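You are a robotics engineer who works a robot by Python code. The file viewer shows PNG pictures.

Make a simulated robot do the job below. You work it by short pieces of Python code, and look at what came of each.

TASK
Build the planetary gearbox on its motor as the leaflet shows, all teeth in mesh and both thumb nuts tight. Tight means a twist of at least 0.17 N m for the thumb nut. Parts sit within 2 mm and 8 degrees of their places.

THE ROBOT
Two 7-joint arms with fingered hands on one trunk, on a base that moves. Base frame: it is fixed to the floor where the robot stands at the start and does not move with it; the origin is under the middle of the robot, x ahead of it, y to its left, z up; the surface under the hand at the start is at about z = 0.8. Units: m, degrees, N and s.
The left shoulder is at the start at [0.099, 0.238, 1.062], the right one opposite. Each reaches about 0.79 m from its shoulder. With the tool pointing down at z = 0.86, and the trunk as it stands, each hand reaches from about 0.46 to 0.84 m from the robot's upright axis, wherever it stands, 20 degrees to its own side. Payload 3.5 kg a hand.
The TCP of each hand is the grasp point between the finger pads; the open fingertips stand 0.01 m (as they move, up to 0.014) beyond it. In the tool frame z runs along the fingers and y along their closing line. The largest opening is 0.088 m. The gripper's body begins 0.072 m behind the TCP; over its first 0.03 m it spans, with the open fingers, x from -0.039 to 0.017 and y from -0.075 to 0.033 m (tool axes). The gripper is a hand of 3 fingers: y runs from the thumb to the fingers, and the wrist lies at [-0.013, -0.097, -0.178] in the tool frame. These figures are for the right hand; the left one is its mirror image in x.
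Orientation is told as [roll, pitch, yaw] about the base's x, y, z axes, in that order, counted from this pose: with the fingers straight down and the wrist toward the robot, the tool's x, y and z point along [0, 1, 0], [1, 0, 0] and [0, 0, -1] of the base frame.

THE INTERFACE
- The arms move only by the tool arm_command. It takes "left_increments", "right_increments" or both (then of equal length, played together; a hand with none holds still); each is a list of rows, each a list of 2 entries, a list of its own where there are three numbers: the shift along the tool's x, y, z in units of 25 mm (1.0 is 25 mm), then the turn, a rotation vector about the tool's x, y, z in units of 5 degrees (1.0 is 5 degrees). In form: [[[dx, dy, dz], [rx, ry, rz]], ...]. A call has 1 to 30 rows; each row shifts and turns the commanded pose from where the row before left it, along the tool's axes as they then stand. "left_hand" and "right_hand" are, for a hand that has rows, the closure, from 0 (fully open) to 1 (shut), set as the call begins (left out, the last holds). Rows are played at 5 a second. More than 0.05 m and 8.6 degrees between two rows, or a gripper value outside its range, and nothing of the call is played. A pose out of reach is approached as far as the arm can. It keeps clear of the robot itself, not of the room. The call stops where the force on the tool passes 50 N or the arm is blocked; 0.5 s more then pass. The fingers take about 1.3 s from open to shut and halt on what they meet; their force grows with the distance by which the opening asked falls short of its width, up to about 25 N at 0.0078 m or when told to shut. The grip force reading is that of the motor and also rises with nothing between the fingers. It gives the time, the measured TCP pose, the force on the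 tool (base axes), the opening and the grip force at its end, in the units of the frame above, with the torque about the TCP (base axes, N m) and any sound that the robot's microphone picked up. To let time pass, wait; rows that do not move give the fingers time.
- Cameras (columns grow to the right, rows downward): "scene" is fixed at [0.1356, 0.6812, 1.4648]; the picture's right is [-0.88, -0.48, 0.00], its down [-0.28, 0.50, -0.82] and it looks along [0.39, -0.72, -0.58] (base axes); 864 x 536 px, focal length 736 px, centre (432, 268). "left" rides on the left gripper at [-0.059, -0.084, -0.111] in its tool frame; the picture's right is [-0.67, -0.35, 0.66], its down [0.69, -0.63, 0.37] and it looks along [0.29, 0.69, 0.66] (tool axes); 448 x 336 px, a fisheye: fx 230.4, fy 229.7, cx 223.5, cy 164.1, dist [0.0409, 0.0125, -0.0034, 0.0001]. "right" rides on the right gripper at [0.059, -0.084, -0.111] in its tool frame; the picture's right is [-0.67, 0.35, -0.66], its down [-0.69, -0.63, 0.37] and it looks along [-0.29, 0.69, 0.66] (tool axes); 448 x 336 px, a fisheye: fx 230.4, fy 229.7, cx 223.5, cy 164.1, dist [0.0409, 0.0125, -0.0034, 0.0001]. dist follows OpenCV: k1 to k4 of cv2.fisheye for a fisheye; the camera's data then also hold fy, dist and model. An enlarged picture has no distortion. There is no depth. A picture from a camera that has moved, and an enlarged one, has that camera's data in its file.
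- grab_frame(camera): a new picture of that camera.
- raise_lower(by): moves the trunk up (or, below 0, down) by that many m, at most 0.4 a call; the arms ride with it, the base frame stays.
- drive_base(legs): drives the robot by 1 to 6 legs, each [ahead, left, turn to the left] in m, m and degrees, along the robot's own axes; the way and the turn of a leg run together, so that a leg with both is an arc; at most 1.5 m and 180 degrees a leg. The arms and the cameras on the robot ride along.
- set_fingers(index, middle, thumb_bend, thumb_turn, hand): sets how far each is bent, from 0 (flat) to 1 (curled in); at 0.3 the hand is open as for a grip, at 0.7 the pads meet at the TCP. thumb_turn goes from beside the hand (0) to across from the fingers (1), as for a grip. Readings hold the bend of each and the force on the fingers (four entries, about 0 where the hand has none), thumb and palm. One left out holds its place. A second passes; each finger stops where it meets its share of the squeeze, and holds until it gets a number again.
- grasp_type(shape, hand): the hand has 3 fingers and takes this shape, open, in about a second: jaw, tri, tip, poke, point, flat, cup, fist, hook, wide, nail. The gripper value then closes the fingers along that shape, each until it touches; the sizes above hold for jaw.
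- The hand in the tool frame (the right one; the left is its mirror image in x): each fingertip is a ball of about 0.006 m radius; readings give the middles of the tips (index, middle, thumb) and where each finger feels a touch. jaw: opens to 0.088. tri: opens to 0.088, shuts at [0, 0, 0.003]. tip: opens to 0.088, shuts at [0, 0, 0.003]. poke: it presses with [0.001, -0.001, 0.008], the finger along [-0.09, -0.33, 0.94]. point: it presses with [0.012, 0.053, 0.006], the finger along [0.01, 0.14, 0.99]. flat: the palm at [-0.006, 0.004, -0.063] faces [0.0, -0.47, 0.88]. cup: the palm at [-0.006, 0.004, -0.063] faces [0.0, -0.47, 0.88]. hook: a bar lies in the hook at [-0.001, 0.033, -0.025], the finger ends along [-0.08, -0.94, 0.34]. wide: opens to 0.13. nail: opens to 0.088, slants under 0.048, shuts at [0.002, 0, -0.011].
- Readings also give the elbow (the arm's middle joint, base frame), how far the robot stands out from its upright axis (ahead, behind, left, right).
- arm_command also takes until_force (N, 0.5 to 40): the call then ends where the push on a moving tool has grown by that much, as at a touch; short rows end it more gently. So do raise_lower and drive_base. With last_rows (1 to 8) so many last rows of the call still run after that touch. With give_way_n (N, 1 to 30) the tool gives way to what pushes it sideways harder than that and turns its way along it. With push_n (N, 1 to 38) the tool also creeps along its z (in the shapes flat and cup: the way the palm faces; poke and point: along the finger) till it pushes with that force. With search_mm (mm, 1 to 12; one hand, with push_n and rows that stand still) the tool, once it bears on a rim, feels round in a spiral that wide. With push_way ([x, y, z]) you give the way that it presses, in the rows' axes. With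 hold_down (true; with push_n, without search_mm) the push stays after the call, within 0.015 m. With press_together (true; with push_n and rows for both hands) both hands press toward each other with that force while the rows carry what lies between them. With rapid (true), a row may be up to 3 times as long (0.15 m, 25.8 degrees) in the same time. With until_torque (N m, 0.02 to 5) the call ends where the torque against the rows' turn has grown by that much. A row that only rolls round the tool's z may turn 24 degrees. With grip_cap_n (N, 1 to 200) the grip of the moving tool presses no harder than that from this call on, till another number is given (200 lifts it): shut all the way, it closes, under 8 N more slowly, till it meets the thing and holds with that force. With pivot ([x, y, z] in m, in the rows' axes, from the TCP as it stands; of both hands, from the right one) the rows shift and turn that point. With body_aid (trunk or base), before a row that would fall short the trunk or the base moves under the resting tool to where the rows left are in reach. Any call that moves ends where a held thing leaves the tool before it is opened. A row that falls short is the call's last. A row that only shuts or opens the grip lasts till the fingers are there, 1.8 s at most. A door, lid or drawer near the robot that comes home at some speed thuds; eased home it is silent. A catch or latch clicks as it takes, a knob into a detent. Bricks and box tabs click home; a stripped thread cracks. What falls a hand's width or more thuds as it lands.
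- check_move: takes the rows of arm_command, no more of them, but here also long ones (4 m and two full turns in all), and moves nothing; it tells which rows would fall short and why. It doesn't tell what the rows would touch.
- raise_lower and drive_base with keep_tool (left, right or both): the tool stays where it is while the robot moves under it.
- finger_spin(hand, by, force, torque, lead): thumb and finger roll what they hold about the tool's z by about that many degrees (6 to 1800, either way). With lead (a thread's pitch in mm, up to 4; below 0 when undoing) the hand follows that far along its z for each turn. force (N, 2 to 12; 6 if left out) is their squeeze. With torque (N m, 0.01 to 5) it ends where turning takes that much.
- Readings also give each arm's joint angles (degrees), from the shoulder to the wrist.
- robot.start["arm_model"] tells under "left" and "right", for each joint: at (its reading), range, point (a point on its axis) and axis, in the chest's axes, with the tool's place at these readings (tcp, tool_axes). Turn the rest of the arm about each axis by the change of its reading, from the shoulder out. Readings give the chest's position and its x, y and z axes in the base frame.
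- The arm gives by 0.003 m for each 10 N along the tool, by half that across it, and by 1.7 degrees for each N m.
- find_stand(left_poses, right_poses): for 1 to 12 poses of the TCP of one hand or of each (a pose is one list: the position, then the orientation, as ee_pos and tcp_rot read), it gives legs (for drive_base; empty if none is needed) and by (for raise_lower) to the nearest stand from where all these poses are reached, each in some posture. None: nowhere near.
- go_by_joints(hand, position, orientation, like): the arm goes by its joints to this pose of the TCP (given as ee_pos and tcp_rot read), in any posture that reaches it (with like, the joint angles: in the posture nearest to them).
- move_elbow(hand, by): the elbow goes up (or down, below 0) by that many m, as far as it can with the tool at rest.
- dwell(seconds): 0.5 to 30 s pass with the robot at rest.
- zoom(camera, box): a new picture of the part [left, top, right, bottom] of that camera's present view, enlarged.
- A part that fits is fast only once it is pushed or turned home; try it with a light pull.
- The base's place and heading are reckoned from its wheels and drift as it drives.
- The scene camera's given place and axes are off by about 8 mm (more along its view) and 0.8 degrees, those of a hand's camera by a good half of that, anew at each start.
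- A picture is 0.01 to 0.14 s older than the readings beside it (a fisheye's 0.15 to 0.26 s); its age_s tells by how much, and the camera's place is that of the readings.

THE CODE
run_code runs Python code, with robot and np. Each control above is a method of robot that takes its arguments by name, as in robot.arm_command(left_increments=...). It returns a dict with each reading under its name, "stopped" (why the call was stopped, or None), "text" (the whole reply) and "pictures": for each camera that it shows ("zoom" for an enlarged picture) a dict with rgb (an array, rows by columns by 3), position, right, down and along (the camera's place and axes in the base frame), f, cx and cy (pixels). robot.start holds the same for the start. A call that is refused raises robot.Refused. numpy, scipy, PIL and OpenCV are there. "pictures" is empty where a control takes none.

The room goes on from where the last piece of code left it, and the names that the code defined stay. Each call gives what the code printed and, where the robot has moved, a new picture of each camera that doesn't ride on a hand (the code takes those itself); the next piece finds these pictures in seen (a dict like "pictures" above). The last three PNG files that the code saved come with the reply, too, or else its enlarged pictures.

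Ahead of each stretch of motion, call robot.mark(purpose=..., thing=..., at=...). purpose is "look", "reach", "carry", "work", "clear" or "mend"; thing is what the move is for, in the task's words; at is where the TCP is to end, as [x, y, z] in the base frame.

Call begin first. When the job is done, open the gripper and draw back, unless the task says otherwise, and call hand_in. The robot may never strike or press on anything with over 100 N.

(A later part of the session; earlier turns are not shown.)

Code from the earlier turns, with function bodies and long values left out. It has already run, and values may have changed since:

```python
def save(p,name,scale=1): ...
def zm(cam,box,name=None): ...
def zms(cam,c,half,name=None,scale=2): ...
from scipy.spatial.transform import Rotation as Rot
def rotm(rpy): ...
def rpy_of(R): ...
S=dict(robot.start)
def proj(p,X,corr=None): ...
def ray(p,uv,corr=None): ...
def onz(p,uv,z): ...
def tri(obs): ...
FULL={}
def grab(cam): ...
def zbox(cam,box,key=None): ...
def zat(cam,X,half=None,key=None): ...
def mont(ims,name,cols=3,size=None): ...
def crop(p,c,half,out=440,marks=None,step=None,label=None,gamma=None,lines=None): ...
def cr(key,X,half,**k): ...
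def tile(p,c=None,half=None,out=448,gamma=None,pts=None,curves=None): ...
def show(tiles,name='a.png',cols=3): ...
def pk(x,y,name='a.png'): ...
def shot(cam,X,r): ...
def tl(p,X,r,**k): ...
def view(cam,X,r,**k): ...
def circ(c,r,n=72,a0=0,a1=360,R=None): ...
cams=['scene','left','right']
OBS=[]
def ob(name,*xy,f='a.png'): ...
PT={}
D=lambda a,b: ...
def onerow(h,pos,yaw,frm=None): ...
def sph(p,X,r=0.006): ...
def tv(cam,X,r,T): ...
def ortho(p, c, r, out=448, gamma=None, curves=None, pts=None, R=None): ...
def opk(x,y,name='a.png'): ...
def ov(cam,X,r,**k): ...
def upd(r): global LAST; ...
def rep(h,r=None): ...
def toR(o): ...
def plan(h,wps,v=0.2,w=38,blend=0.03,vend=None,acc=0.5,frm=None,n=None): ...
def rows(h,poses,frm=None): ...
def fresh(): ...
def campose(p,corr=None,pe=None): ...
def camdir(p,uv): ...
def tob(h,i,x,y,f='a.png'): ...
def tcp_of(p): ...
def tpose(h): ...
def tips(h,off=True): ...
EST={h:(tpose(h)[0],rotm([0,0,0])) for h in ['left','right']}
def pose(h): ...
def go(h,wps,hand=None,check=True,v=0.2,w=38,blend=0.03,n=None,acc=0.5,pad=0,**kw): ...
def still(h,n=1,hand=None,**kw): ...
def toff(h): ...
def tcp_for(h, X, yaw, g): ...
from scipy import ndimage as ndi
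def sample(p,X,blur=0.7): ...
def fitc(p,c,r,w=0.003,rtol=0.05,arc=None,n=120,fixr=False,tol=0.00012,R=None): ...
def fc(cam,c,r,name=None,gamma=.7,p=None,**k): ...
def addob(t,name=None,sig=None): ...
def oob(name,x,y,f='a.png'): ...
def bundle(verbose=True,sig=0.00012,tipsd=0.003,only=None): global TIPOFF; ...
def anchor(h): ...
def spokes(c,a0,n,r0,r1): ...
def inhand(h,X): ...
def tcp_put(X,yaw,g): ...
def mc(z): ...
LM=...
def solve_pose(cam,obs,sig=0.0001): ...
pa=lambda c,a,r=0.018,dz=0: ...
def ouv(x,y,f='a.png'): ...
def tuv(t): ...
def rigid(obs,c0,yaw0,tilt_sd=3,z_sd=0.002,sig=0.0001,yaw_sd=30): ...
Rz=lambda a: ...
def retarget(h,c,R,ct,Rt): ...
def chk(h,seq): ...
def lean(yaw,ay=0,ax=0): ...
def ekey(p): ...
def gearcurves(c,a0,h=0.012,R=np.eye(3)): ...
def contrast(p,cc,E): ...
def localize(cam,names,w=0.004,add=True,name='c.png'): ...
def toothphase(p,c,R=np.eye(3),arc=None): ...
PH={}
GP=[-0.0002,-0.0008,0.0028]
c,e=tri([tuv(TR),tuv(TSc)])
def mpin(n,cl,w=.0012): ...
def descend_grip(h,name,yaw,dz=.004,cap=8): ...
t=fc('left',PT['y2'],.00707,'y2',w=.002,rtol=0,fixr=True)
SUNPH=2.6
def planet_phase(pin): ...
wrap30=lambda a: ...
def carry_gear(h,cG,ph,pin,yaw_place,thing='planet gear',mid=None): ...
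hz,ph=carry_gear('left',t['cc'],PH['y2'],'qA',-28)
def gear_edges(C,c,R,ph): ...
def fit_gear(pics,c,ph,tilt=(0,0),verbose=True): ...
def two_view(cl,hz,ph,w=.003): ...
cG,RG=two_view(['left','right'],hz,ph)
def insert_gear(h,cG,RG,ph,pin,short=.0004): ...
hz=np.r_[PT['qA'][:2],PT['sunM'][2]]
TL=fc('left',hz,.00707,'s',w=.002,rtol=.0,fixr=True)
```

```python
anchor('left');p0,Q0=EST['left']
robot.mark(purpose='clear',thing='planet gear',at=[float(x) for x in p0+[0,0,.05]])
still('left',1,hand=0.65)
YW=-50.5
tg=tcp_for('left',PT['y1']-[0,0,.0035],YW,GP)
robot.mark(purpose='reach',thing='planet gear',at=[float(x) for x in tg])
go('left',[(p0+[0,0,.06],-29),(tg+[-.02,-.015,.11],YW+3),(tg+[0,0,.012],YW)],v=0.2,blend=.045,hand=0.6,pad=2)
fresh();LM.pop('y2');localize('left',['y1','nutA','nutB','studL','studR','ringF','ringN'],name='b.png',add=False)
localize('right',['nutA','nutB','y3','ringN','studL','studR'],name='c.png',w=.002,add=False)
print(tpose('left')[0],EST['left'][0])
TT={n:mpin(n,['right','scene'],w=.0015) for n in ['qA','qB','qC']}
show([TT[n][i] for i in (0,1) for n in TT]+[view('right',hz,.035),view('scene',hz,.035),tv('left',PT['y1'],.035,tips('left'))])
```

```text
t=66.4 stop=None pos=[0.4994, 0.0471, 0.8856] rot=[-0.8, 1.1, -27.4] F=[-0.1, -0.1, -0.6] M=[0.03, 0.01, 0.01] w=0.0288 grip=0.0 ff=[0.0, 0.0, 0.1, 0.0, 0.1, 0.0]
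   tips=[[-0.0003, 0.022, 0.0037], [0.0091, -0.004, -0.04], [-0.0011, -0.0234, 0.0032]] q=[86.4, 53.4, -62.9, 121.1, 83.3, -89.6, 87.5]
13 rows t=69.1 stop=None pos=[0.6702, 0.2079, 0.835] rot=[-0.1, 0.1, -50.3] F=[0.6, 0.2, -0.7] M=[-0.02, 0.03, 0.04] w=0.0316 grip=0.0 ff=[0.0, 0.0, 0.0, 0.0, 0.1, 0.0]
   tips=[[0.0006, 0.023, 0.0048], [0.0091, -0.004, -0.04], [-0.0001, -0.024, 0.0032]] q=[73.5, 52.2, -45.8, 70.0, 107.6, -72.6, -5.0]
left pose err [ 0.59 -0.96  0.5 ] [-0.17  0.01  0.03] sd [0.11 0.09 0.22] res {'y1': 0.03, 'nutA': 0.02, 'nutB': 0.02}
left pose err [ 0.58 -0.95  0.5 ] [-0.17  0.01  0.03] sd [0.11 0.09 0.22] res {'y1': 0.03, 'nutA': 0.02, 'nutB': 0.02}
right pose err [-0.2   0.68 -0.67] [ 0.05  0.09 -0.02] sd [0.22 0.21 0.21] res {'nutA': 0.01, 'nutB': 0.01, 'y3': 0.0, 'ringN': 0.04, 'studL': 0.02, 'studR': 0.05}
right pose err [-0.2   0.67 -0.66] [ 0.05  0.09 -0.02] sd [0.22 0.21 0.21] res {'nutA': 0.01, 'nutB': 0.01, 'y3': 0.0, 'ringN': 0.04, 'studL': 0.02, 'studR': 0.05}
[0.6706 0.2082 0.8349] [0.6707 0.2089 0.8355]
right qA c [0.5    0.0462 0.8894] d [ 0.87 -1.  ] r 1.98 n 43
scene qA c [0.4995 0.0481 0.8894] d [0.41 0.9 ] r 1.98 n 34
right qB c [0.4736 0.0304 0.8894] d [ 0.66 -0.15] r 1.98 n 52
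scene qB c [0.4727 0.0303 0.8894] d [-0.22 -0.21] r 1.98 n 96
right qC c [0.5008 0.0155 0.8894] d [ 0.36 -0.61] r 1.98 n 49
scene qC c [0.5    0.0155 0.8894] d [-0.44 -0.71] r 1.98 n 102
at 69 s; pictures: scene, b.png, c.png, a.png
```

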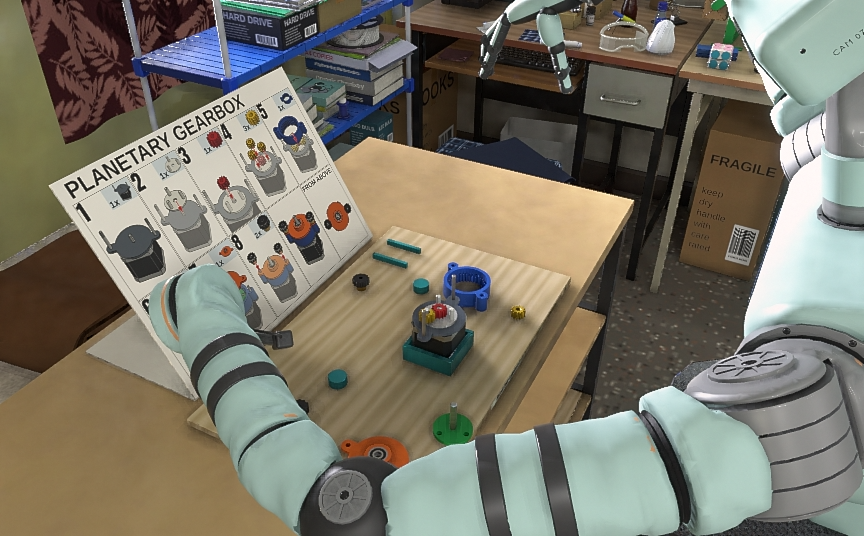

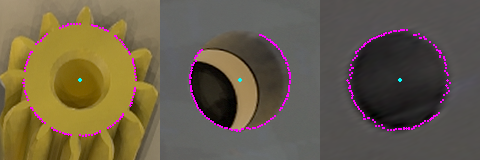

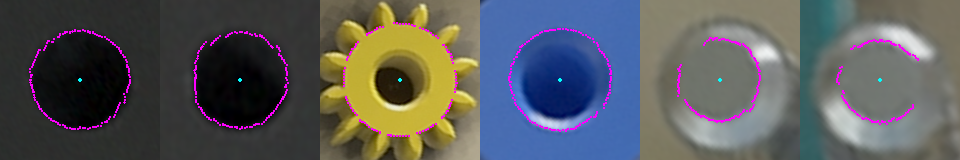

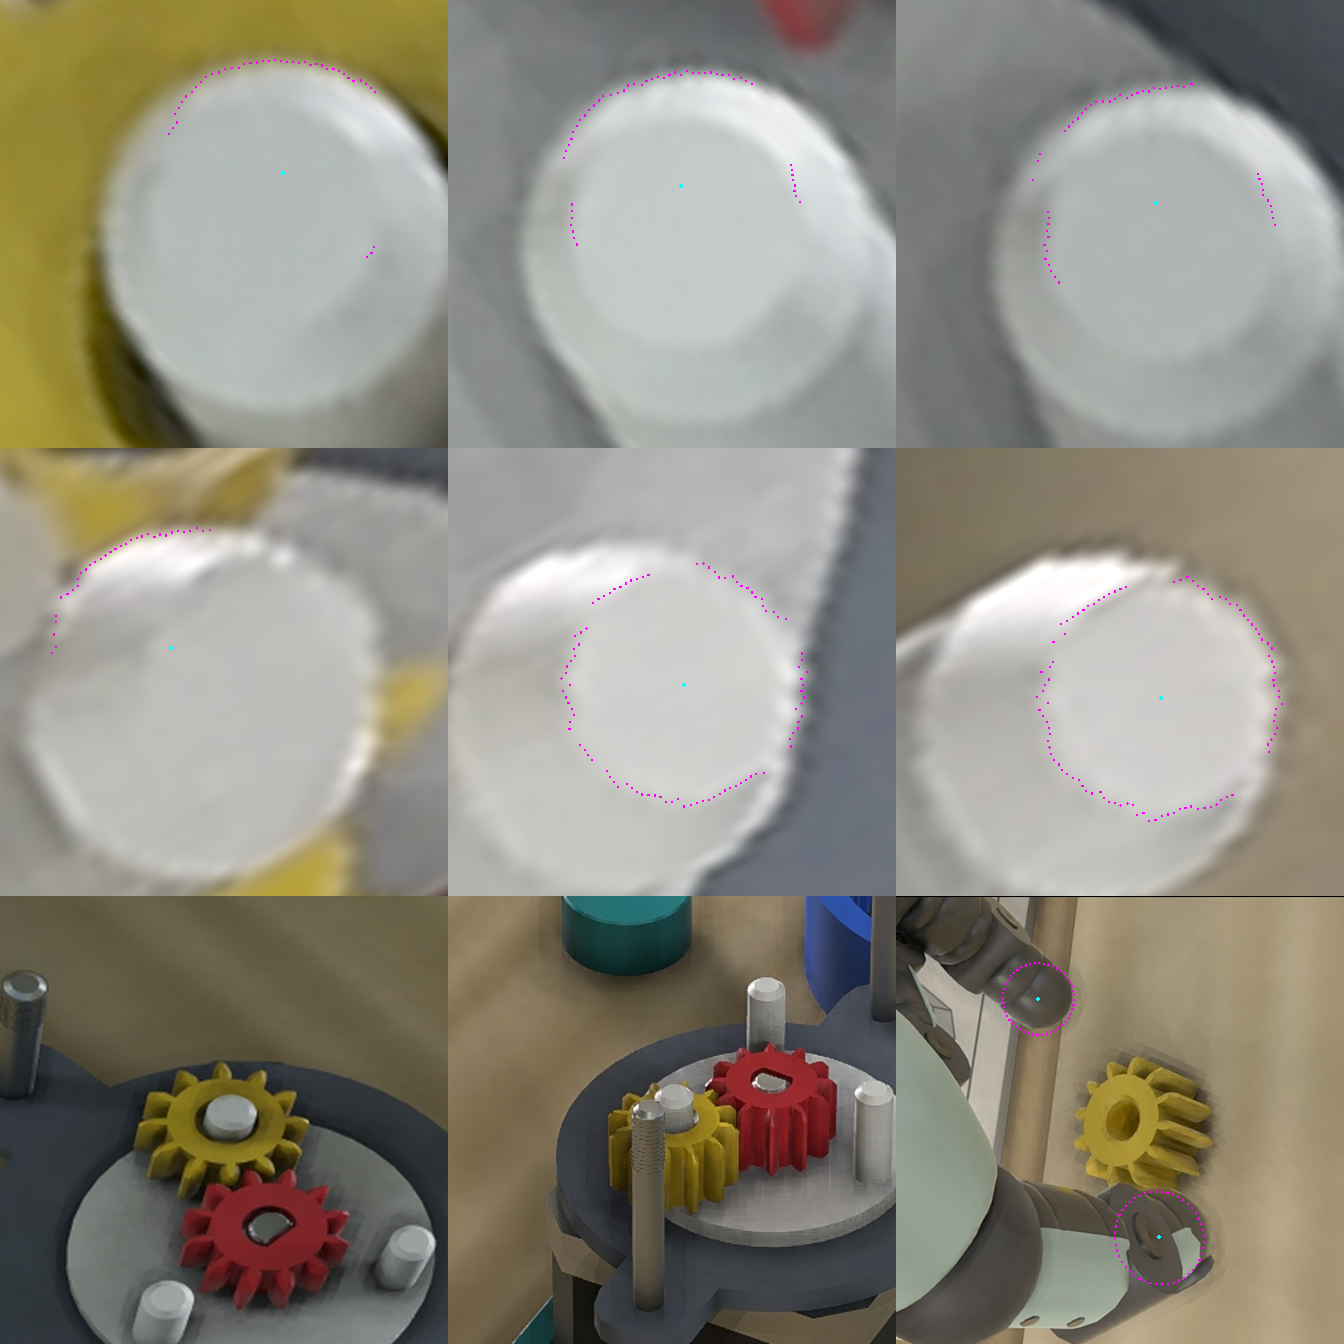

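```python
PT['qA']=opk(268,228);PT['qB']=TT['qB'][1]['cc'];PT['qC']=TT['qC'][1]['cc']
OBS[:]=[o for o in OBS if o[0] not in('qA','qB','qC')]
t=fc('right',PT['sunM'],.00707,'s',w=.001,rtol=.0,fixr=True);PT['sunM']=t['cc'];SUNPH=toothphase(t['p'],t['cc'])[0];print(SUNPH,[planet_phase(n) for n in('qA','qB','qC')],PT['qA'],PT['qB'],PT['qC'])
descend_grip('left','y1',YW,dz=.0035)
fresh();localize('left',['nutA','nutB'],name='c.png',add=False);anchor('left')
t=fc('left',PT['y1'],.00707,'y1',w=.002,rtol=0,fixr=True)
t1=tl(shot('left',PT['y1']-[0,0,.005],.02),PT['y1']-[0,0,.005],.016,curves=gearcurves(t['cc'],PH['y1']),gamma=.7)
assert S['left_width']>.009
hz,ph=carry_gear('left',t['cc'],PH['y1'],'qB',-88)
fresh();localize('left',['nutB','ringN','ringF','y3','studR','qC','sunM','qA','studL'],name='b.png',add=False)
localize('right',['nutB','y3','ringN','ringF','studR'],name='c.png',w=.002,add=False)
show([t1,view('left',hz,.05),view('right',hz,.04),view('scene',hz,.05)],'c.png',cols=4)
cG,RG=two_view(['left','right'],hz,ph);print((cG-RG[:,2]*.012-PT['qB'])*1000,ph)
```

```text
right s c [0.4906 0.0308 0.8844] d [ 0.05 -0.04] r 7.07 n 60
29.334944880554218 [np.float64(18.74285778252674), np.float64(18.99362921624129), np.float64(18.60815460562486)] [0.499  0.0465 0.8894] [0.4727 0.0303 0.8894] [0.5    0.0154 0.8894]
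2 rows t=69.9 stop=None pos=[0.6694, 0.2085, 0.8231] rot=[-0.1, 0.1, -50.2] F=[-0.4, 0.8, -0.6] M=[-0.03, -0.03, 0.01] w=0.0294 grip=0.1 ff=[0.0, 0.0, 0.0, 0.0, 0.1, 0.0]
   tips=[[0.0001, 0.022, 0.0034], [0.0091, -0.004, -0.04], [-0.0014, -0.0229, 0.0033]] q=[72.6, 51.4, -45.8, 69.2, 106.8, -71.5, -6.2]
t=71.0 stop=None pos=[0.6694, 0.2086, 0.823] rot=[-0.1, 0.1, -50.2] F=[-0.4, 0.6, 0.3] M=[-0.01, 0.05, -0.02] w=0.0123 grip=7.7 ff=[8.5, 0.0, 0.1, 0.1, 8.1, 0.0]
   tips=[[-0.0018, 0.0101, 0.004], [0.0086, -0.0033, -0.042], [0.0, -0.017, 0.0032]] q=[72.6, 51.5, -45.8, 69.3, 106.8, -71.5, -6.2]
[[-0.0003, 0.0069, 0.0038], None, [-0.0007, -0.0129, 0.0039]]
left pose err [ 0.56 -0.33  0.1 ] [0. 0. 0.] sd [0.15 0.3  1.18] res {'nutA': 0.0}
left pose err [ 0.56 -0.33  0.1 ] [0. 0. 0.] sd [0.15 0.3  1.18] res {'nutA': 0.0}
left y1 c [0.6672 0.2093 0.8216] d [-1.49  0.75] r 7.07 n 73
15 rows t=74.2 stop=None pos=[0.4737, 0.0276, 0.9061] rot=[0.1, 0.3, -86.0] F=[0.2, -0.7, 0.5] M=[0.0, 0.01, -0.03] w=0.0144 grip=8.3 ff=[9.6, 0.0, 0.0, 0.0, 8.4, 0.0]
   tips=[[-0.0013, 0.0109, 0.0033], [0.0068, -0.002, -0.0495], [-0.0009, -0.0166, 0.0023]] q=[79.6, 49.4, -49.2, 109.5, 115.4, -82.7, 10.1]
left pose err [ 0.63 -0.63  0.02] [-0.1   0.06 -0.06] sd [0.11 0.1  0.16] res {'nutB': 0.03, 'ringN': 0.08, 'y3': 0.08, 'studL': 0.03}
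left pose err [ 0.64 -0.64  0.01] [-0.1   0.05 -0.06] sd [0.11 0.1  0.16] res {'nutB': 0.03, 'ringN': 0.08, 'y3': 0.08, 'studL': 0.03}
right pose err [-0.12  0.59 -0.65] [ 0.07  0.11 -0.02] sd [0.27 0.36 0.32] res {'nutB': 0.01, 'y3': 0.01, 'ringN': 0.03, 'studR': 0.04}
right pose err [-0.42  0.78 -0.84] [ 0.03  0.05 -0.01] sd [0.49 0.62 0.51] res {'nutB': 0.01, 'y3': 0.0, 'ringN': 0.01}
left s c [0.4733 0.0283 0.9044] d [ 0.63 -1.99] r 7.07 n 50
right s c [0.4729 0.0292 0.9044] d [ 0.22 -1.08] r 7.07 n 54
tri [0.4726 0.029  0.9055] [-0.0462 -1.2639  1.1068] [0.05 0.05]
gear [0.4728 0.029  0.9053] shift [ 0.2  -0.07 -0.23] tilt [ 0.39 -1.61] phase 19.82
[ 0.4916 -1.248   3.8826] 18.99362921624129
at 74 s; pictures: scene, b.png, c.png, a.png
```

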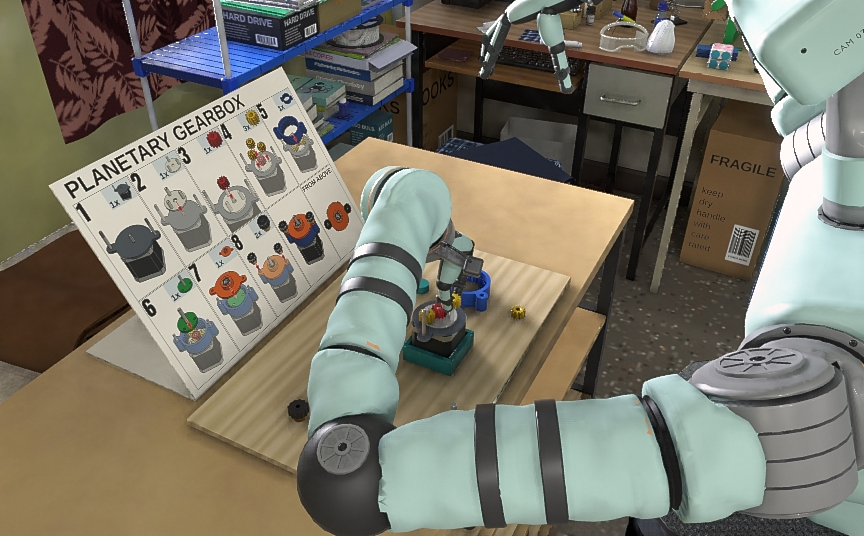

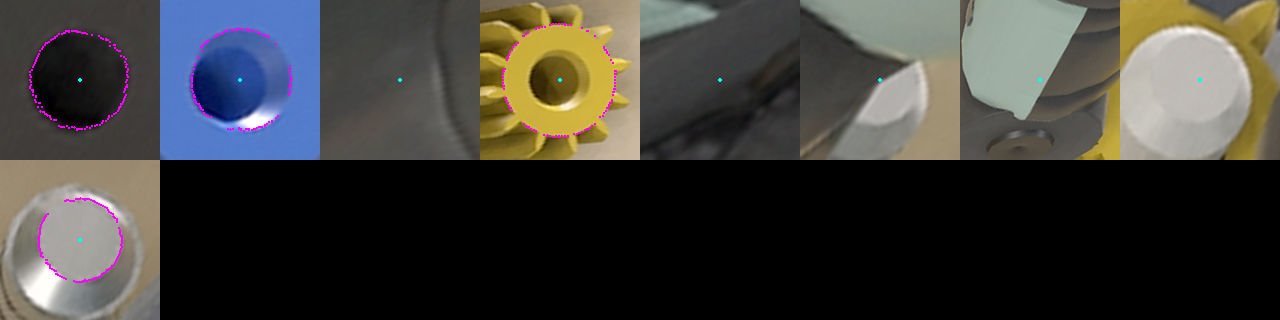

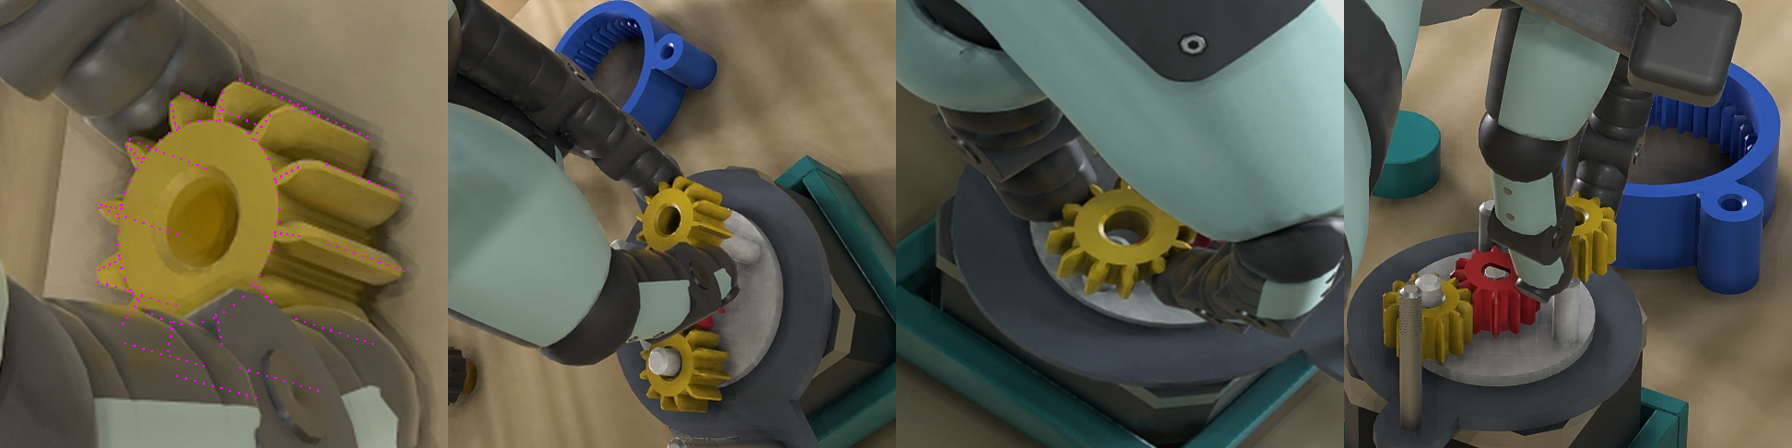

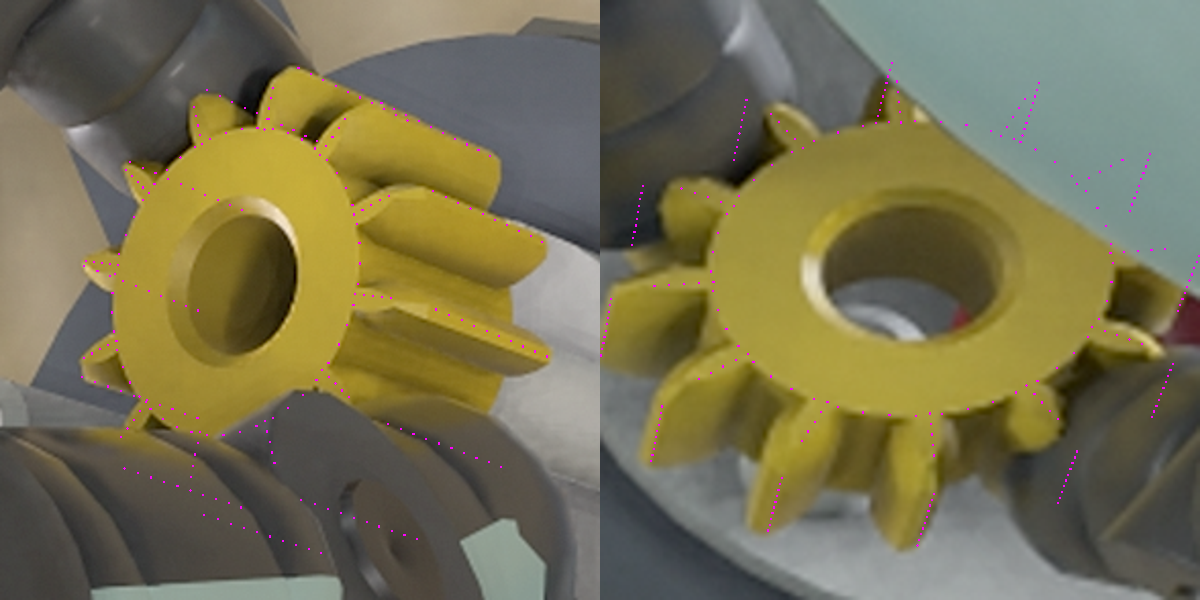

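```python
insert_gear('left',cG,RG,ph,'qB')
fresh();localize('left',['nutB','ringN','y3','studL'],name='b.png',add=False)
hz=np.r_[PT['qB'][:2],PT['sunM'][2]]
TL=fc('left',hz,.00707,'s',w=.002,rtol=.0,fixr=True)
show([TL,view('scene',hz+[.01,0,0],.035),view('right',hz,.035)])
```

```text
10 rows t=76.4 stop=None pos=[0.4746, 0.0292, 0.8865] rot=[-1.7, -0.6, -86.9] F=[0.1, 0.4, 0.3] M=[0.01, -0.01, -0.01] w=0.0121 grip=8.5 ff=[7.7, 0.0, 0.0, 0.0, 6.7, 0.0]
   tips=[[-0.0008, 0.0075, 0.0031], [0.0068, -0.002, -0.0495], [-0.0012, -0.0123, 0.0014]] q=[76.7, 48.5, -49.3, 108.0, 115.2, -81.5, 6.7]
[-0.13, -0.22, 0.16]
left pose err [ 1.96 -0.8   0.96] [-0.19 -0.03  0.06] sd [0.11 0.1  0.15] res {'nutB': 0.02, 'ringN': 0.07, 'y3': 0.08, 'studL': 0.03}
left pose err [ 1.97 -0.8   0.96] [-0.19 -0.03  0.06] sd [0.11 0.1  0.15] res {'nutB': 0.02, 'ringN': 0.06, 'y3': 0.08, 'studL': 0.03}
left s c [0.4737 0.0284 0.8844] d [ 1.   -1.89] r 7.07 n 57
at 76 s; pictures: scene, b.png, a.png
```

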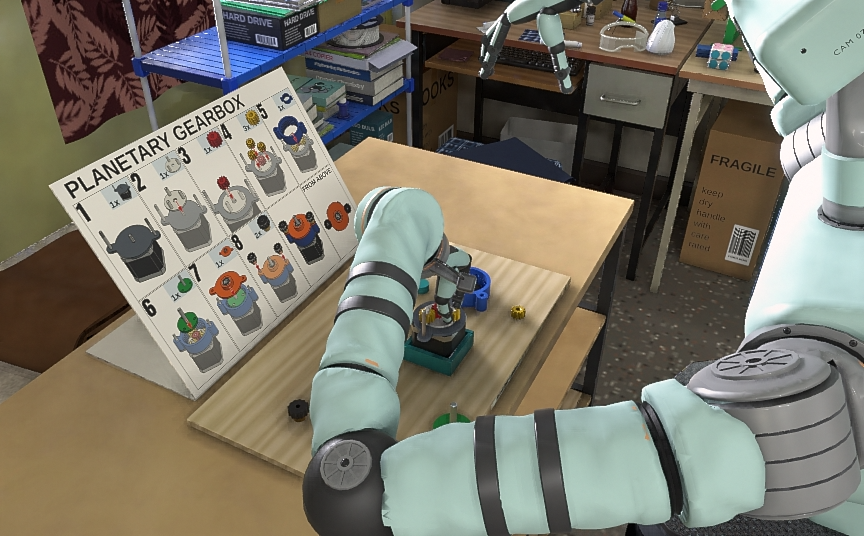

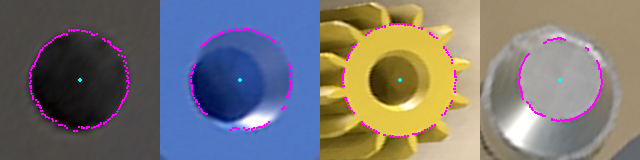

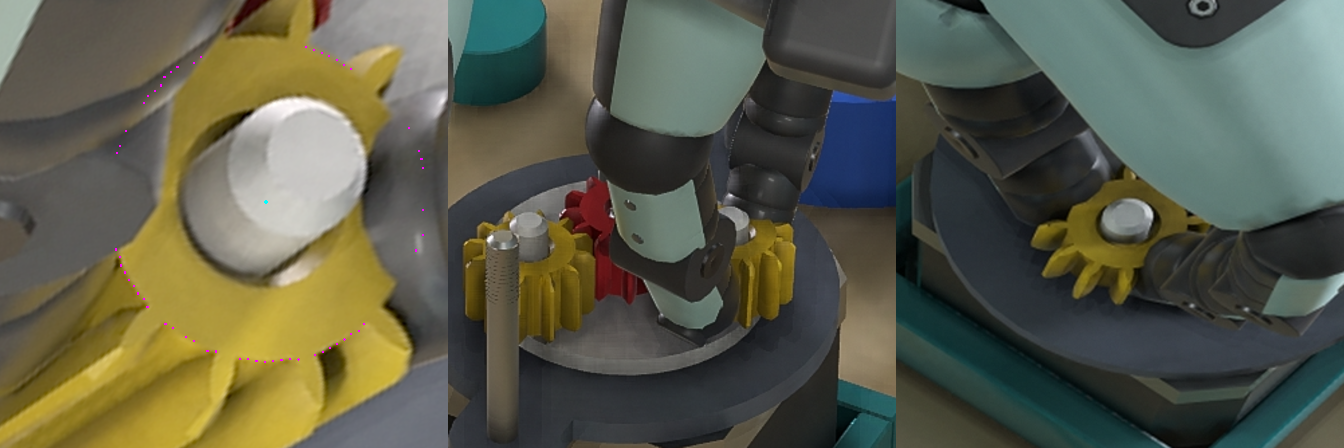

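```python
print(LAST['text'][:900])
localize('right',['nutB','y3','ringN','ringF','studR'],name='c.png',w=.002,add=False)
hz=np.r_[PT['qB'][:2],PT['sunM'][2]]
T=[ov(cam,hz,.014,gamma=.7,curves=[circ(hz,.00707),circ(hz,.004)]) for cam in cams]+[ov(cam,PT['qB'],.005,gamma=.7,curves=[circ(PT['qB'],.00198)]) for cam in cams]+[ov(cam,PT['qA'],.005,gamma=.7,curves=[circ(PT['qA'],.00198)]) for cam in cams]
show(T)
```

```text
time_s: 76.4
left_ee_pos: [0.4746, 0.0292, 0.8865]
left_tcp_rot: [-1.7, -0.6, -86.9]
left_ft_force: [0.1, 0.4, 0.3]
left_mean force: [-0.13, -0.22, 0.16]
left_moment: [0.01, -0.01, -0.01]
left_width: 0.0121
left_finger_force: 8.5
left_shape: tip
left_bend: [0.7, 1.0, 0.63, 1.0]
left_finger forces: [7.7, 0.0, 0.0, 0.0, 6.7, 0.0]
left_fingertips: [[-0.0008, 0.0075, 0.0031], [0.0068, -0.002, -0.0495], [-0.0012, -0.0123, 0.0014]]
left_touch: [[-0.0001, 0.0077, 0.0053], -, [-0.0009, -0.011, 0.0018]]
left_joint angles: [76.7, 48.5, -49.3, 108.0, 115.2, -81.5, 6.7]
left_elbow: [0.3632, 0.3806, 1.0004]
right_ee_pos: [0.45, -0.0949, 1.1528]
right_tcp_rot: [0.0, 0.2, 0.0]
right_ft_force: [0.0, 0.8, -0.5]
right_mean force: [0.04, 0.41, -0.49]
right_moment: [0.02, 0.0, 0.0]
right_width: 0.0875
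right_finger_force: 0.0
right_shape: jaw
right_bend: [0.3, 0.3, 0.3, 0.97]
right_finger forces: [0.0, 0.0, 
right pose err [-0.07  0.55 -0.72] [ 0.06  0.1  -0.02] sd [0.27 0.36 0.33] res {'nutB': 0.02, 'y3': 0.01, 'studR': 0.03}
right pose err [-0.08  0.53 -0.7 ] [ 0.06  0.11 -0.02] sd [0.27 0.36 0.32] res {'nutB': 0.01, 'y3': 0.01, 'ringN': 0.03, 'studR': 0.03}
at 76 s; pictures: c.png, a.png
```

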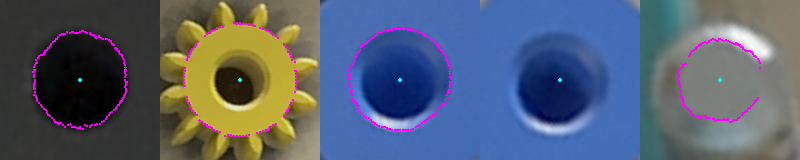

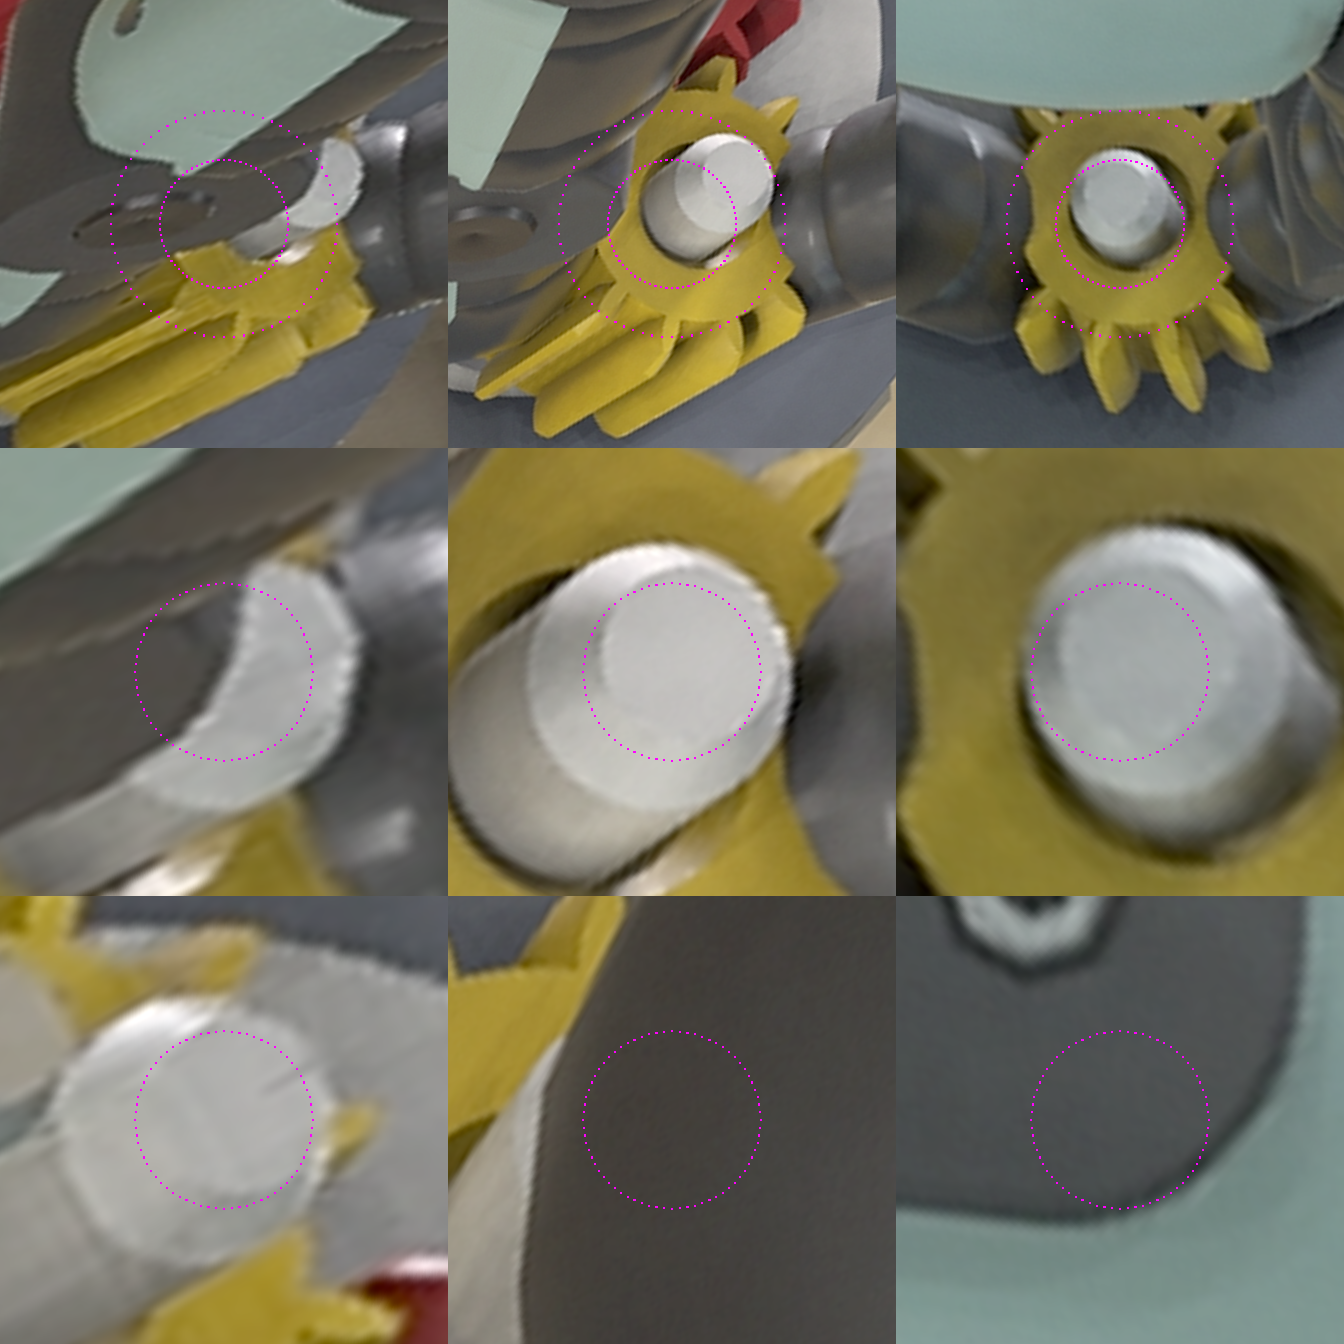

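```python
anchor('left');p0,Q0=EST['left']
robot.mark(purpose='clear',thing='planet gear',at=[float(x) for x in p0+[0,0,.05]])
still('left',1,hand=0.64)
fresh()
show([ov(cam,hz,.022,gamma=.7,curves=[circ(hz,.00707)]) for cam in cams])
```

```text
t=77.8 stop=None pos=[0.4747, 0.0292, 0.8867] rot=[-1.7, -0.6, -86.8] F=[0.1, 0.0, 0.7] M=[0.01, 0.03, -0.01] w=0.0308 grip=0.1 ff=[0.0, 0.0, 0.0, 0.0, 0.0, 0.1]
   tips=[[-0.0001, 0.0211, 0.0036], [0.0066, -0.0026, -0.0398], [-0.001, -0.0235, 0.0029]] q=[76.7, 48.5, -49.3, 108.0, 115.2, -81.5, 6.7]
at 78 s; pictures: scene, a.png
```

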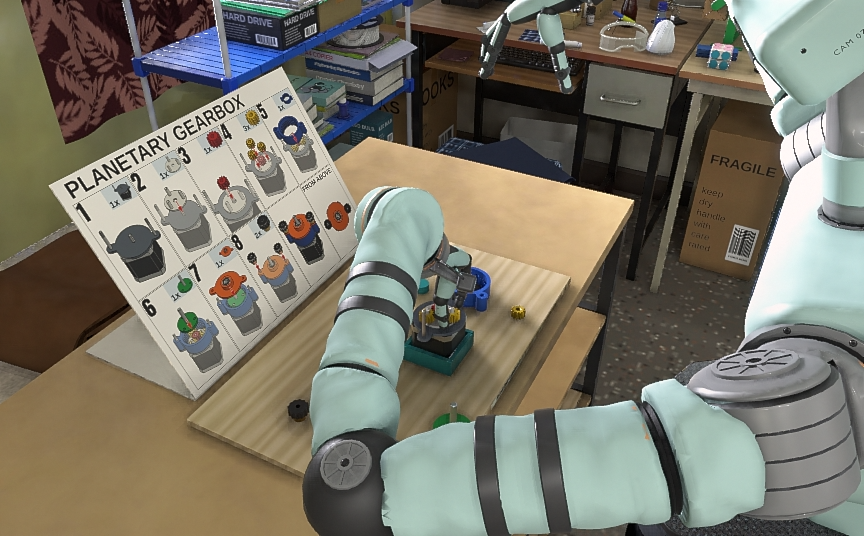

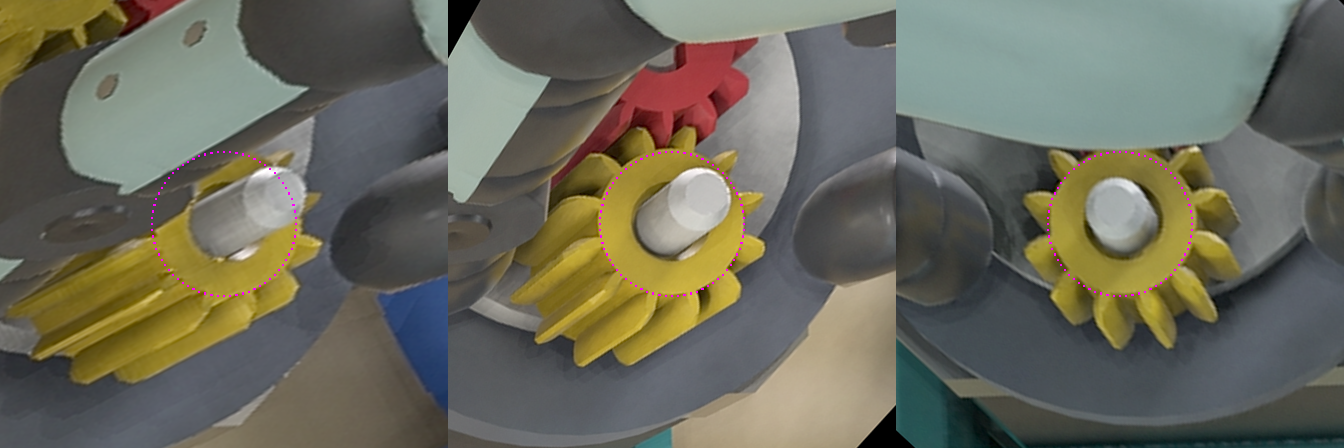

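```python
def go2(L,Rr,hl=None,hr=None,dl=0,dr=0,pad=2,kl={},kr={},**kw):
    Z=[[0,0,0],[0,0,0]];pl=plan('left',L,**kl);pr=plan('right',Rr,**kr)
    a=[Z]*dl+rows('left',pl);b=[Z]*dr+rows('right',pr);n=max(len(a),len(b))+pad;assert n<=30,n
    a+=[Z]*(n-len(a));b+=[Z]*(n-len(b))
    t=robot.check_move(left_increments=a,right_increments=b)['text']
    if 'fall short' in t: print(t);raise Exception('reach')
    if hl is not None: kw['left_hand']=hl
    if hr is not None: kw['right_hand']=hr
    r=upd(robot.arm_command(left_increments=a,right_increments=b,**kw));print(n,'rows');rep('left');rep('right')
    EST['left']=pl[-1];EST['right']=pr[-1]
    if r['stopped']:
        for h in EST: EST[h]=(np.array(S[h+'_ee_pos']),rotm(S[h+'_tcp_rot']))
    return r
localize('right',['nutB','y3','ringN','ringF','studR'],name='c.png',w=.002,add=False)
EST['right']=(tpose('right')[0],rotm([0,0.1,0]));print(EST['right'][0],rpy_of(tpose('right')[1]))
YW=27.3;GPr=np.array(GP)*[-1,1,1]
tg=tcp_for('right',PT['y3']-[0,0,.0035],YW,GPr)
robot.mark(purpose='reach',thing='planet gear',at=[float(x) for x in tg])
upd(robot.grasp_type(shape='tip',hand='right'))
WL=np.array([0.405,0.20,0.95])
go2([(p0+[0,0,.06],-85),(WL,-48)],[(tg+[0,0,.1],YW-3),(tg+[0,0,.015],YW)],hl=0.64,hr=0.6,dr=2,kl=dict(blend=.045),kr=dict(blend=.05))
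fresh();LM.pop('y1');LM.pop('qA');LM.pop('qB')
localize('right',['y3','ringN','ringF','studR','studL','nutB'],name='b.png')
localize('left',['nutA','nutB','y3','ringN','ringF','studL','studR'],name='c.png')
print(tpose('right')[0],EST['right'][0]);tR=tips('right')
show([tv('right',PT['y3'],.04,tR),tv('scene',PT['y3'],.04,tR),tv('left',PT['y3'],.04,tR),view('left',PT['sunM'],.035),view('scene',PT['sunM'],.035),tile(FULL['right'],half=224)])
```

```text
right pose err [-0.11  0.43 -0.65] [ 0.07  0.11 -0.02] sd [0.27 0.36 0.32] res {'nutB': 0.01, 'y3': 0.0, 'ringN': 0.03, 'studR': 0.04}
right pose err [-0.42  0.65 -0.85] [ 0.03  0.05 -0.01] sd [0.49 0.61 0.51] res {'nutB': 0.01, 'y3': 0.01, 'ringN': 0.01}
[ 0.4497 -0.0958  1.1515] [-0.1581  0.0577  0.0722]
15 rows
t=82.6 stop=None pos=[0.4028, 0.201, 0.9501] rot=[0.1, -0.1, -48.2] F=[-0.9, 0.3, -0.9] M=[-0.01, -0.01, -0.02] w=0.0303 grip=0.0 ff=[0.0, 0.0, 0.0, 0.0, 0.0, 0.0]
   tips=[[0.0002, 0.0218, 0.0039], [0.0066, -0.0026, -0.0398], [-0.001, -0.0235, 0.0029]] q=[63.5, 98.6, -34.4, 140.3, 112.8, -63.0, 34.9]
t=82.6 stop=None pos=[0.4321, -0.0891, 0.8415] rot=[0.2, -0.3, 27.0] F=[0.3, -0.5, -0.4] M=[0.01, 0.0, -0.02] w=0.0349 grip=0.0 ff=[0.0, 0.0, 0.0, 0.1, 0.0, 0.1]
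   tips=[[0.0014, 0.0249, 0.003], [-0.0067, -0.003, -0.0403], [0.0002, -0.0247, 0.0021]] q=[95.4, 65.5, -87.0, 138.7, -157.0, 76.3, -120.4]
right pose err [ 0.64 -0.74 -0.79] [-0.02  0.07  0.  ] sd [0.44 0.13 0.59] res {'y3': 0.01, 'nutB': 0.01}
right pose err [ 0.65 -0.74 -0.79] [-0.02  0.07  0.  ] sd [0.44 0.13 0.59] res {'y3': 0.01, 'nutB': 0.01}
left pose err [ 0.47 -0.94  0.72] [-0.26 -0.05  0.01] sd [0.21 0.18 0.22] res {'nutB': 0.07, 'y3': 0.09, 'ringN': 0.1, 'ringF': 0.11, 'studL': 0.04, 'studR': 0.12}
left pose err [ 0.47 -0.94  0.7 ] [-0.27 -0.05  0.01] sd [0.21 0.18 0.22] res {'nutB': 0.06, 'y3': 0.09, 'ringN': 0.1, 'ringF': 0.1, 'studL': 0.05, 'studR': 0.12}
[ 0.4332 -0.0916  0.841 ] [ 0.4328 -0.0917  0.8385]
at 83 s; pictures: scene, b.png, c.png, a.png
```

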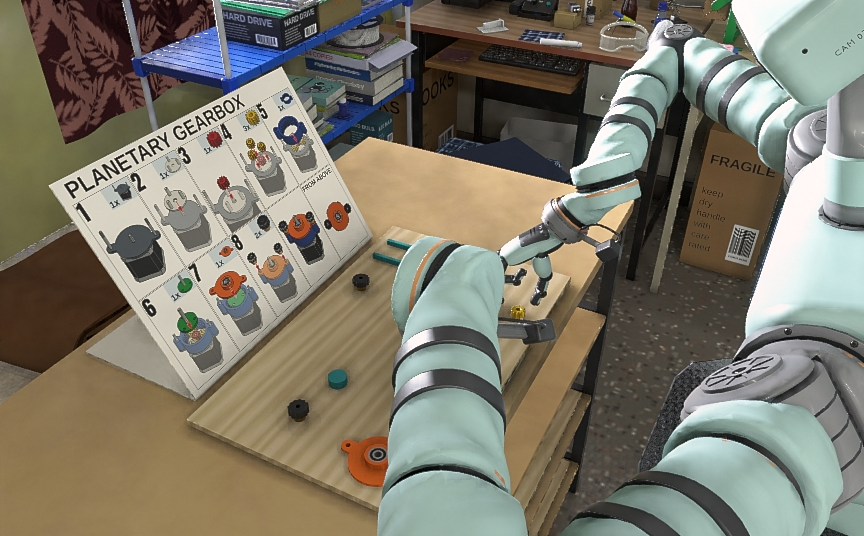

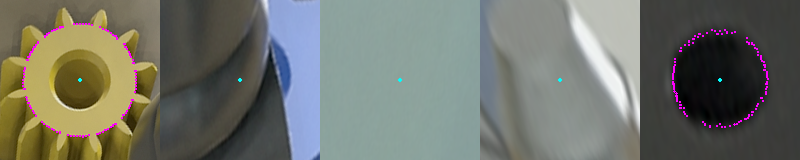

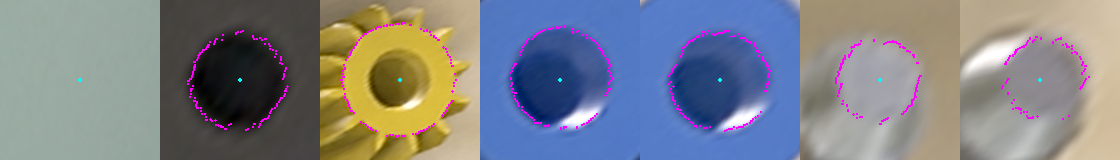

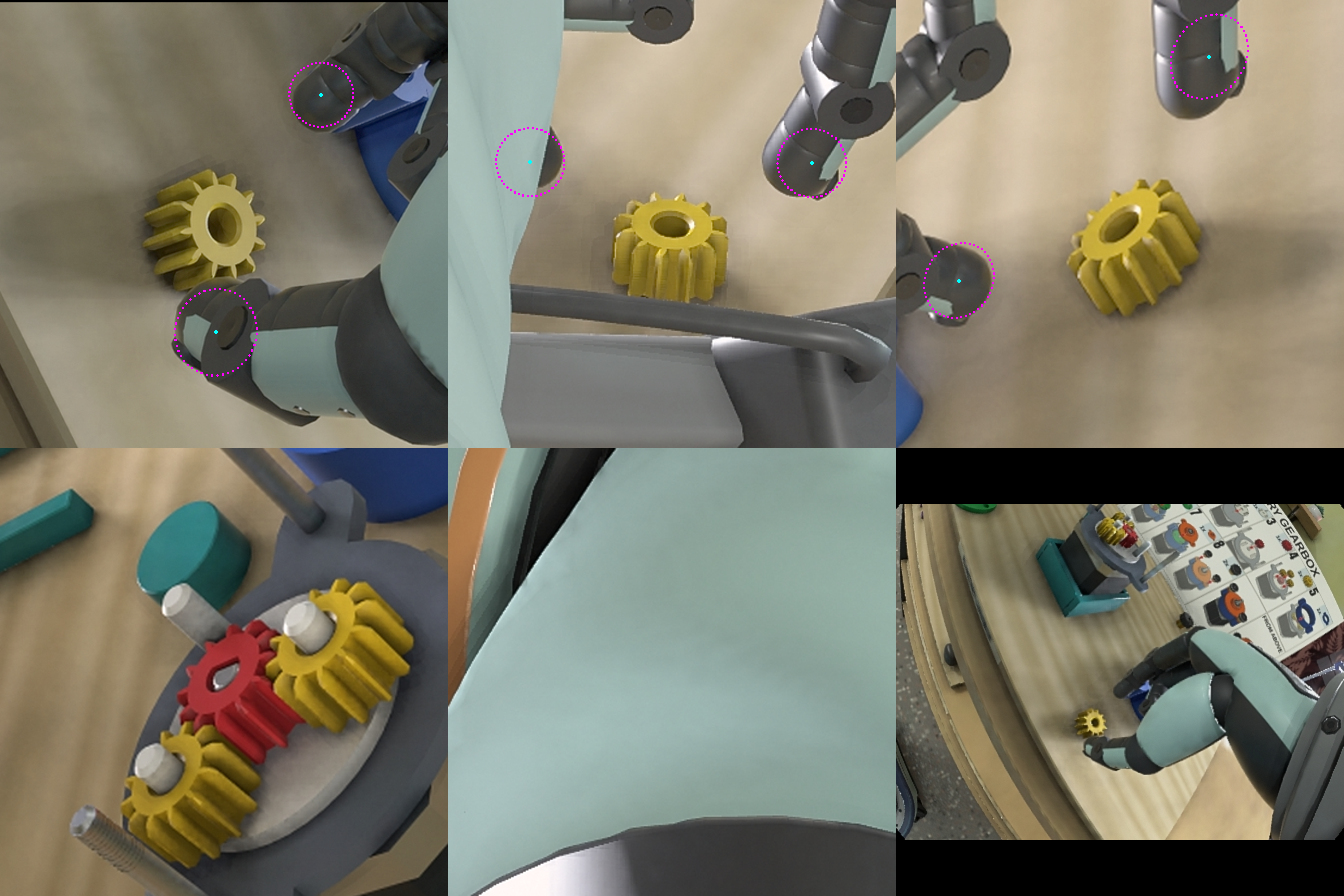

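```python
t=fc('left',PT['qC'],.00198,'qC',rtol=0,fixr=True,w=.0015);ts=fc('left',PT['sunM'],.00707,'s',w=.001,rtol=.0,fixr=True);print(toothphase(ts['p'],ts['cc']))
tA=[t,ts]
descend_grip('right','y3',YW,dz=.0035,cap=6)
fresh();localize('right',['nutB','ringN'],name='c.png',add=False);anchor('right')
t=fc('right',PT['y3'],.00707,'y3',w=.002,rtol=0,fixr=True)
t1=tl(shot('right',PT['y3']-[0,0,.005],.02),PT['y3']-[0,0,.005],.016,curves=gearcurves(t['cc'],PH['y3']),gamma=.7)
assert S['right_width']>.009
hz,ph=carry_gear('right',t['cc'],PH['y3'],'qC',32)
PT['lidc']=PT['lid'].copy()
fresh();LM.pop('y3');LM.update(qA=.00198,qB=.00198,gtop=.003,gh1=.0033,gh2=.0033,lidF=.0028,lidN=.0028)
localize('right',['nutA','nutB','studR','studL','sunM','lidF','lidN','gtop'],name='b.png',add=False)
localize('left',['nutB','ringN','ringF','studL','studR'],name='c.png',w=.002,add=False)
show(tA+[t1,view('right',hz,.05),view('left',hz,.04),tile(FULL['right'],half=224)],'c.png',cols=3)
cG,RG=two_view(['right','left'],hz,ph);print((cG-RG[:,2]*.012-PT['qC'])*1000,ph)
```

```text
left qC c [0.5006 0.0162 0.8894] d [0.6  0.74] r 1.98 n 72
left s c [0.4908 0.0311 0.8844] d [0.19 0.31] r 7.07 n 65
(4.361986659237647, 0.06066230405149541)
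3 rows t=83.6 stop=None pos=[0.4319, -0.09, 0.8215] rot=[0.2, -0.2, 27.0] F=[-0.1, -0.2, 0.2] M=[0.01, 0.0, -0.03] w=0.0319 grip=0.1 ff=[0.0, 0.0, 0.1, 0.0, 0.0, 0.1]
   tips=[[0.0008, 0.0207, 0.0027], [-0.0084, -0.0024, -0.0393], [0.0007, -0.0233, 0.0016]] q=[93.0, 64.4, -88.3, 137.9, -160.6, 75.7, -119.4]
t=85.1 stop=None pos=[0.432, -0.0901, 0.8217] rot=[0.2, -0.2, 27.0] F=[0.2, 0.2, -0.2] M=[-0.02, 0.01, -0.01] w=0.0168 grip=4.6 ff=[4.4, 0.0, 0.0, 0.1, 4.4, 0.0]
   tips=[[0.0012, 0.0122, 0.0029], [-0.0069, -0.0034, -0.044], [0.0002, -0.015, 0.0016]] q=[93.0, 64.4, -88.3, 137.9, -160.6, 75.7, -119.4]
[[0.0005, 0.0091, 0.003], None, [0.0004, -0.0106, 0.0022]]
right pose err [-0.06 -0.74 -0.46] [-0.    0.02 -0.03] sd [1.15 0.49 0.56] res {'nutB': 0.01}
right pose err [-0.05 -0.74 -0.46] [-0.    0.02 -0.03] sd [1.15 0.49 0.56] res {'nutB': 0.01}
right y3 c [ 0.4325 -0.0916  0.8216] d [ 1.32 -1.  ] r 7.07 n 46
11 rows t=87.5 stop=None pos=[0.5, 0.0178, 0.9049] rot=[0.1, 0.1, 33.8] F=[0.1, 0.2, 0.0] M=[-0.02, -0.01, 0.03] w=0.0139 grip=3.1 ff=[3.5, 0.0, 0.0, 0.1, 3.4, 0.1]
   tips=[[0.0016, 0.0126, 0.0042], [-0.0069, -0.0034, -0.046], [0.0002, -0.015, 0.0016]] q=[107.4, 47.8, -82.0, 114.7, -137.0, 73.3, -134.1]
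right pose err [-0.76 -0.53  0.61] [0.04 0.13 0.09] sd [0.12 0.06 0.15] res {'nutA': 0.07, 'studR': 0.15, 'studL': 0.02, 'sunM': 0.18, 'lidF': 0.06, 'lidN': 0.08, 'gtop': 0.11}
right pose err [-0.76 -0.52  0.61] [0.04 0.13 0.09] sd [0.12 0.06 0.15] res {'nutA': 0.07, 'studR': 0.15, 'studL': 0.03, 'sunM': 0.18, 'lidF': 0.06, 'lidN': 0.09, 'gtop': 0.11}
left pose err [-0.06 -0.44  0.24] [-0.15 -0.12 -0.08] sd [0.27 0.23 0.29] res {'nutB': 0.03, 'ringN': 0.01, 'studL': 0.03}
left pose err [ 0.01 -0.57  0.06] [-0.18 -0.12 -0.05] sd [0.29 0.23 0.29] res {'nutB': 0.07, 'ringN': 0.09, 'ringF': 0.13, 'studL': 0.02}
right s c [0.4978 0.0167 0.9044] d [-2.15  1.26] r 7.07 n 69
left s c [0.4977 0.0182 0.9044] d [-2.29  2.72] r 7.07 n 70
tri [0.4991 0.0167 0.9032] [-0.8988  1.2118 -1.256 ] [0.08 0.08]
gear [0.499  0.0167 0.9033] shift [-0.08  0.06  0.08] tilt [-1.46  0.77] phase 19.32
[-1.1395  0.9652  1.8304] 18.60815460562486
at 88 s; pictures: scene, b.png, c.png, a.png
```

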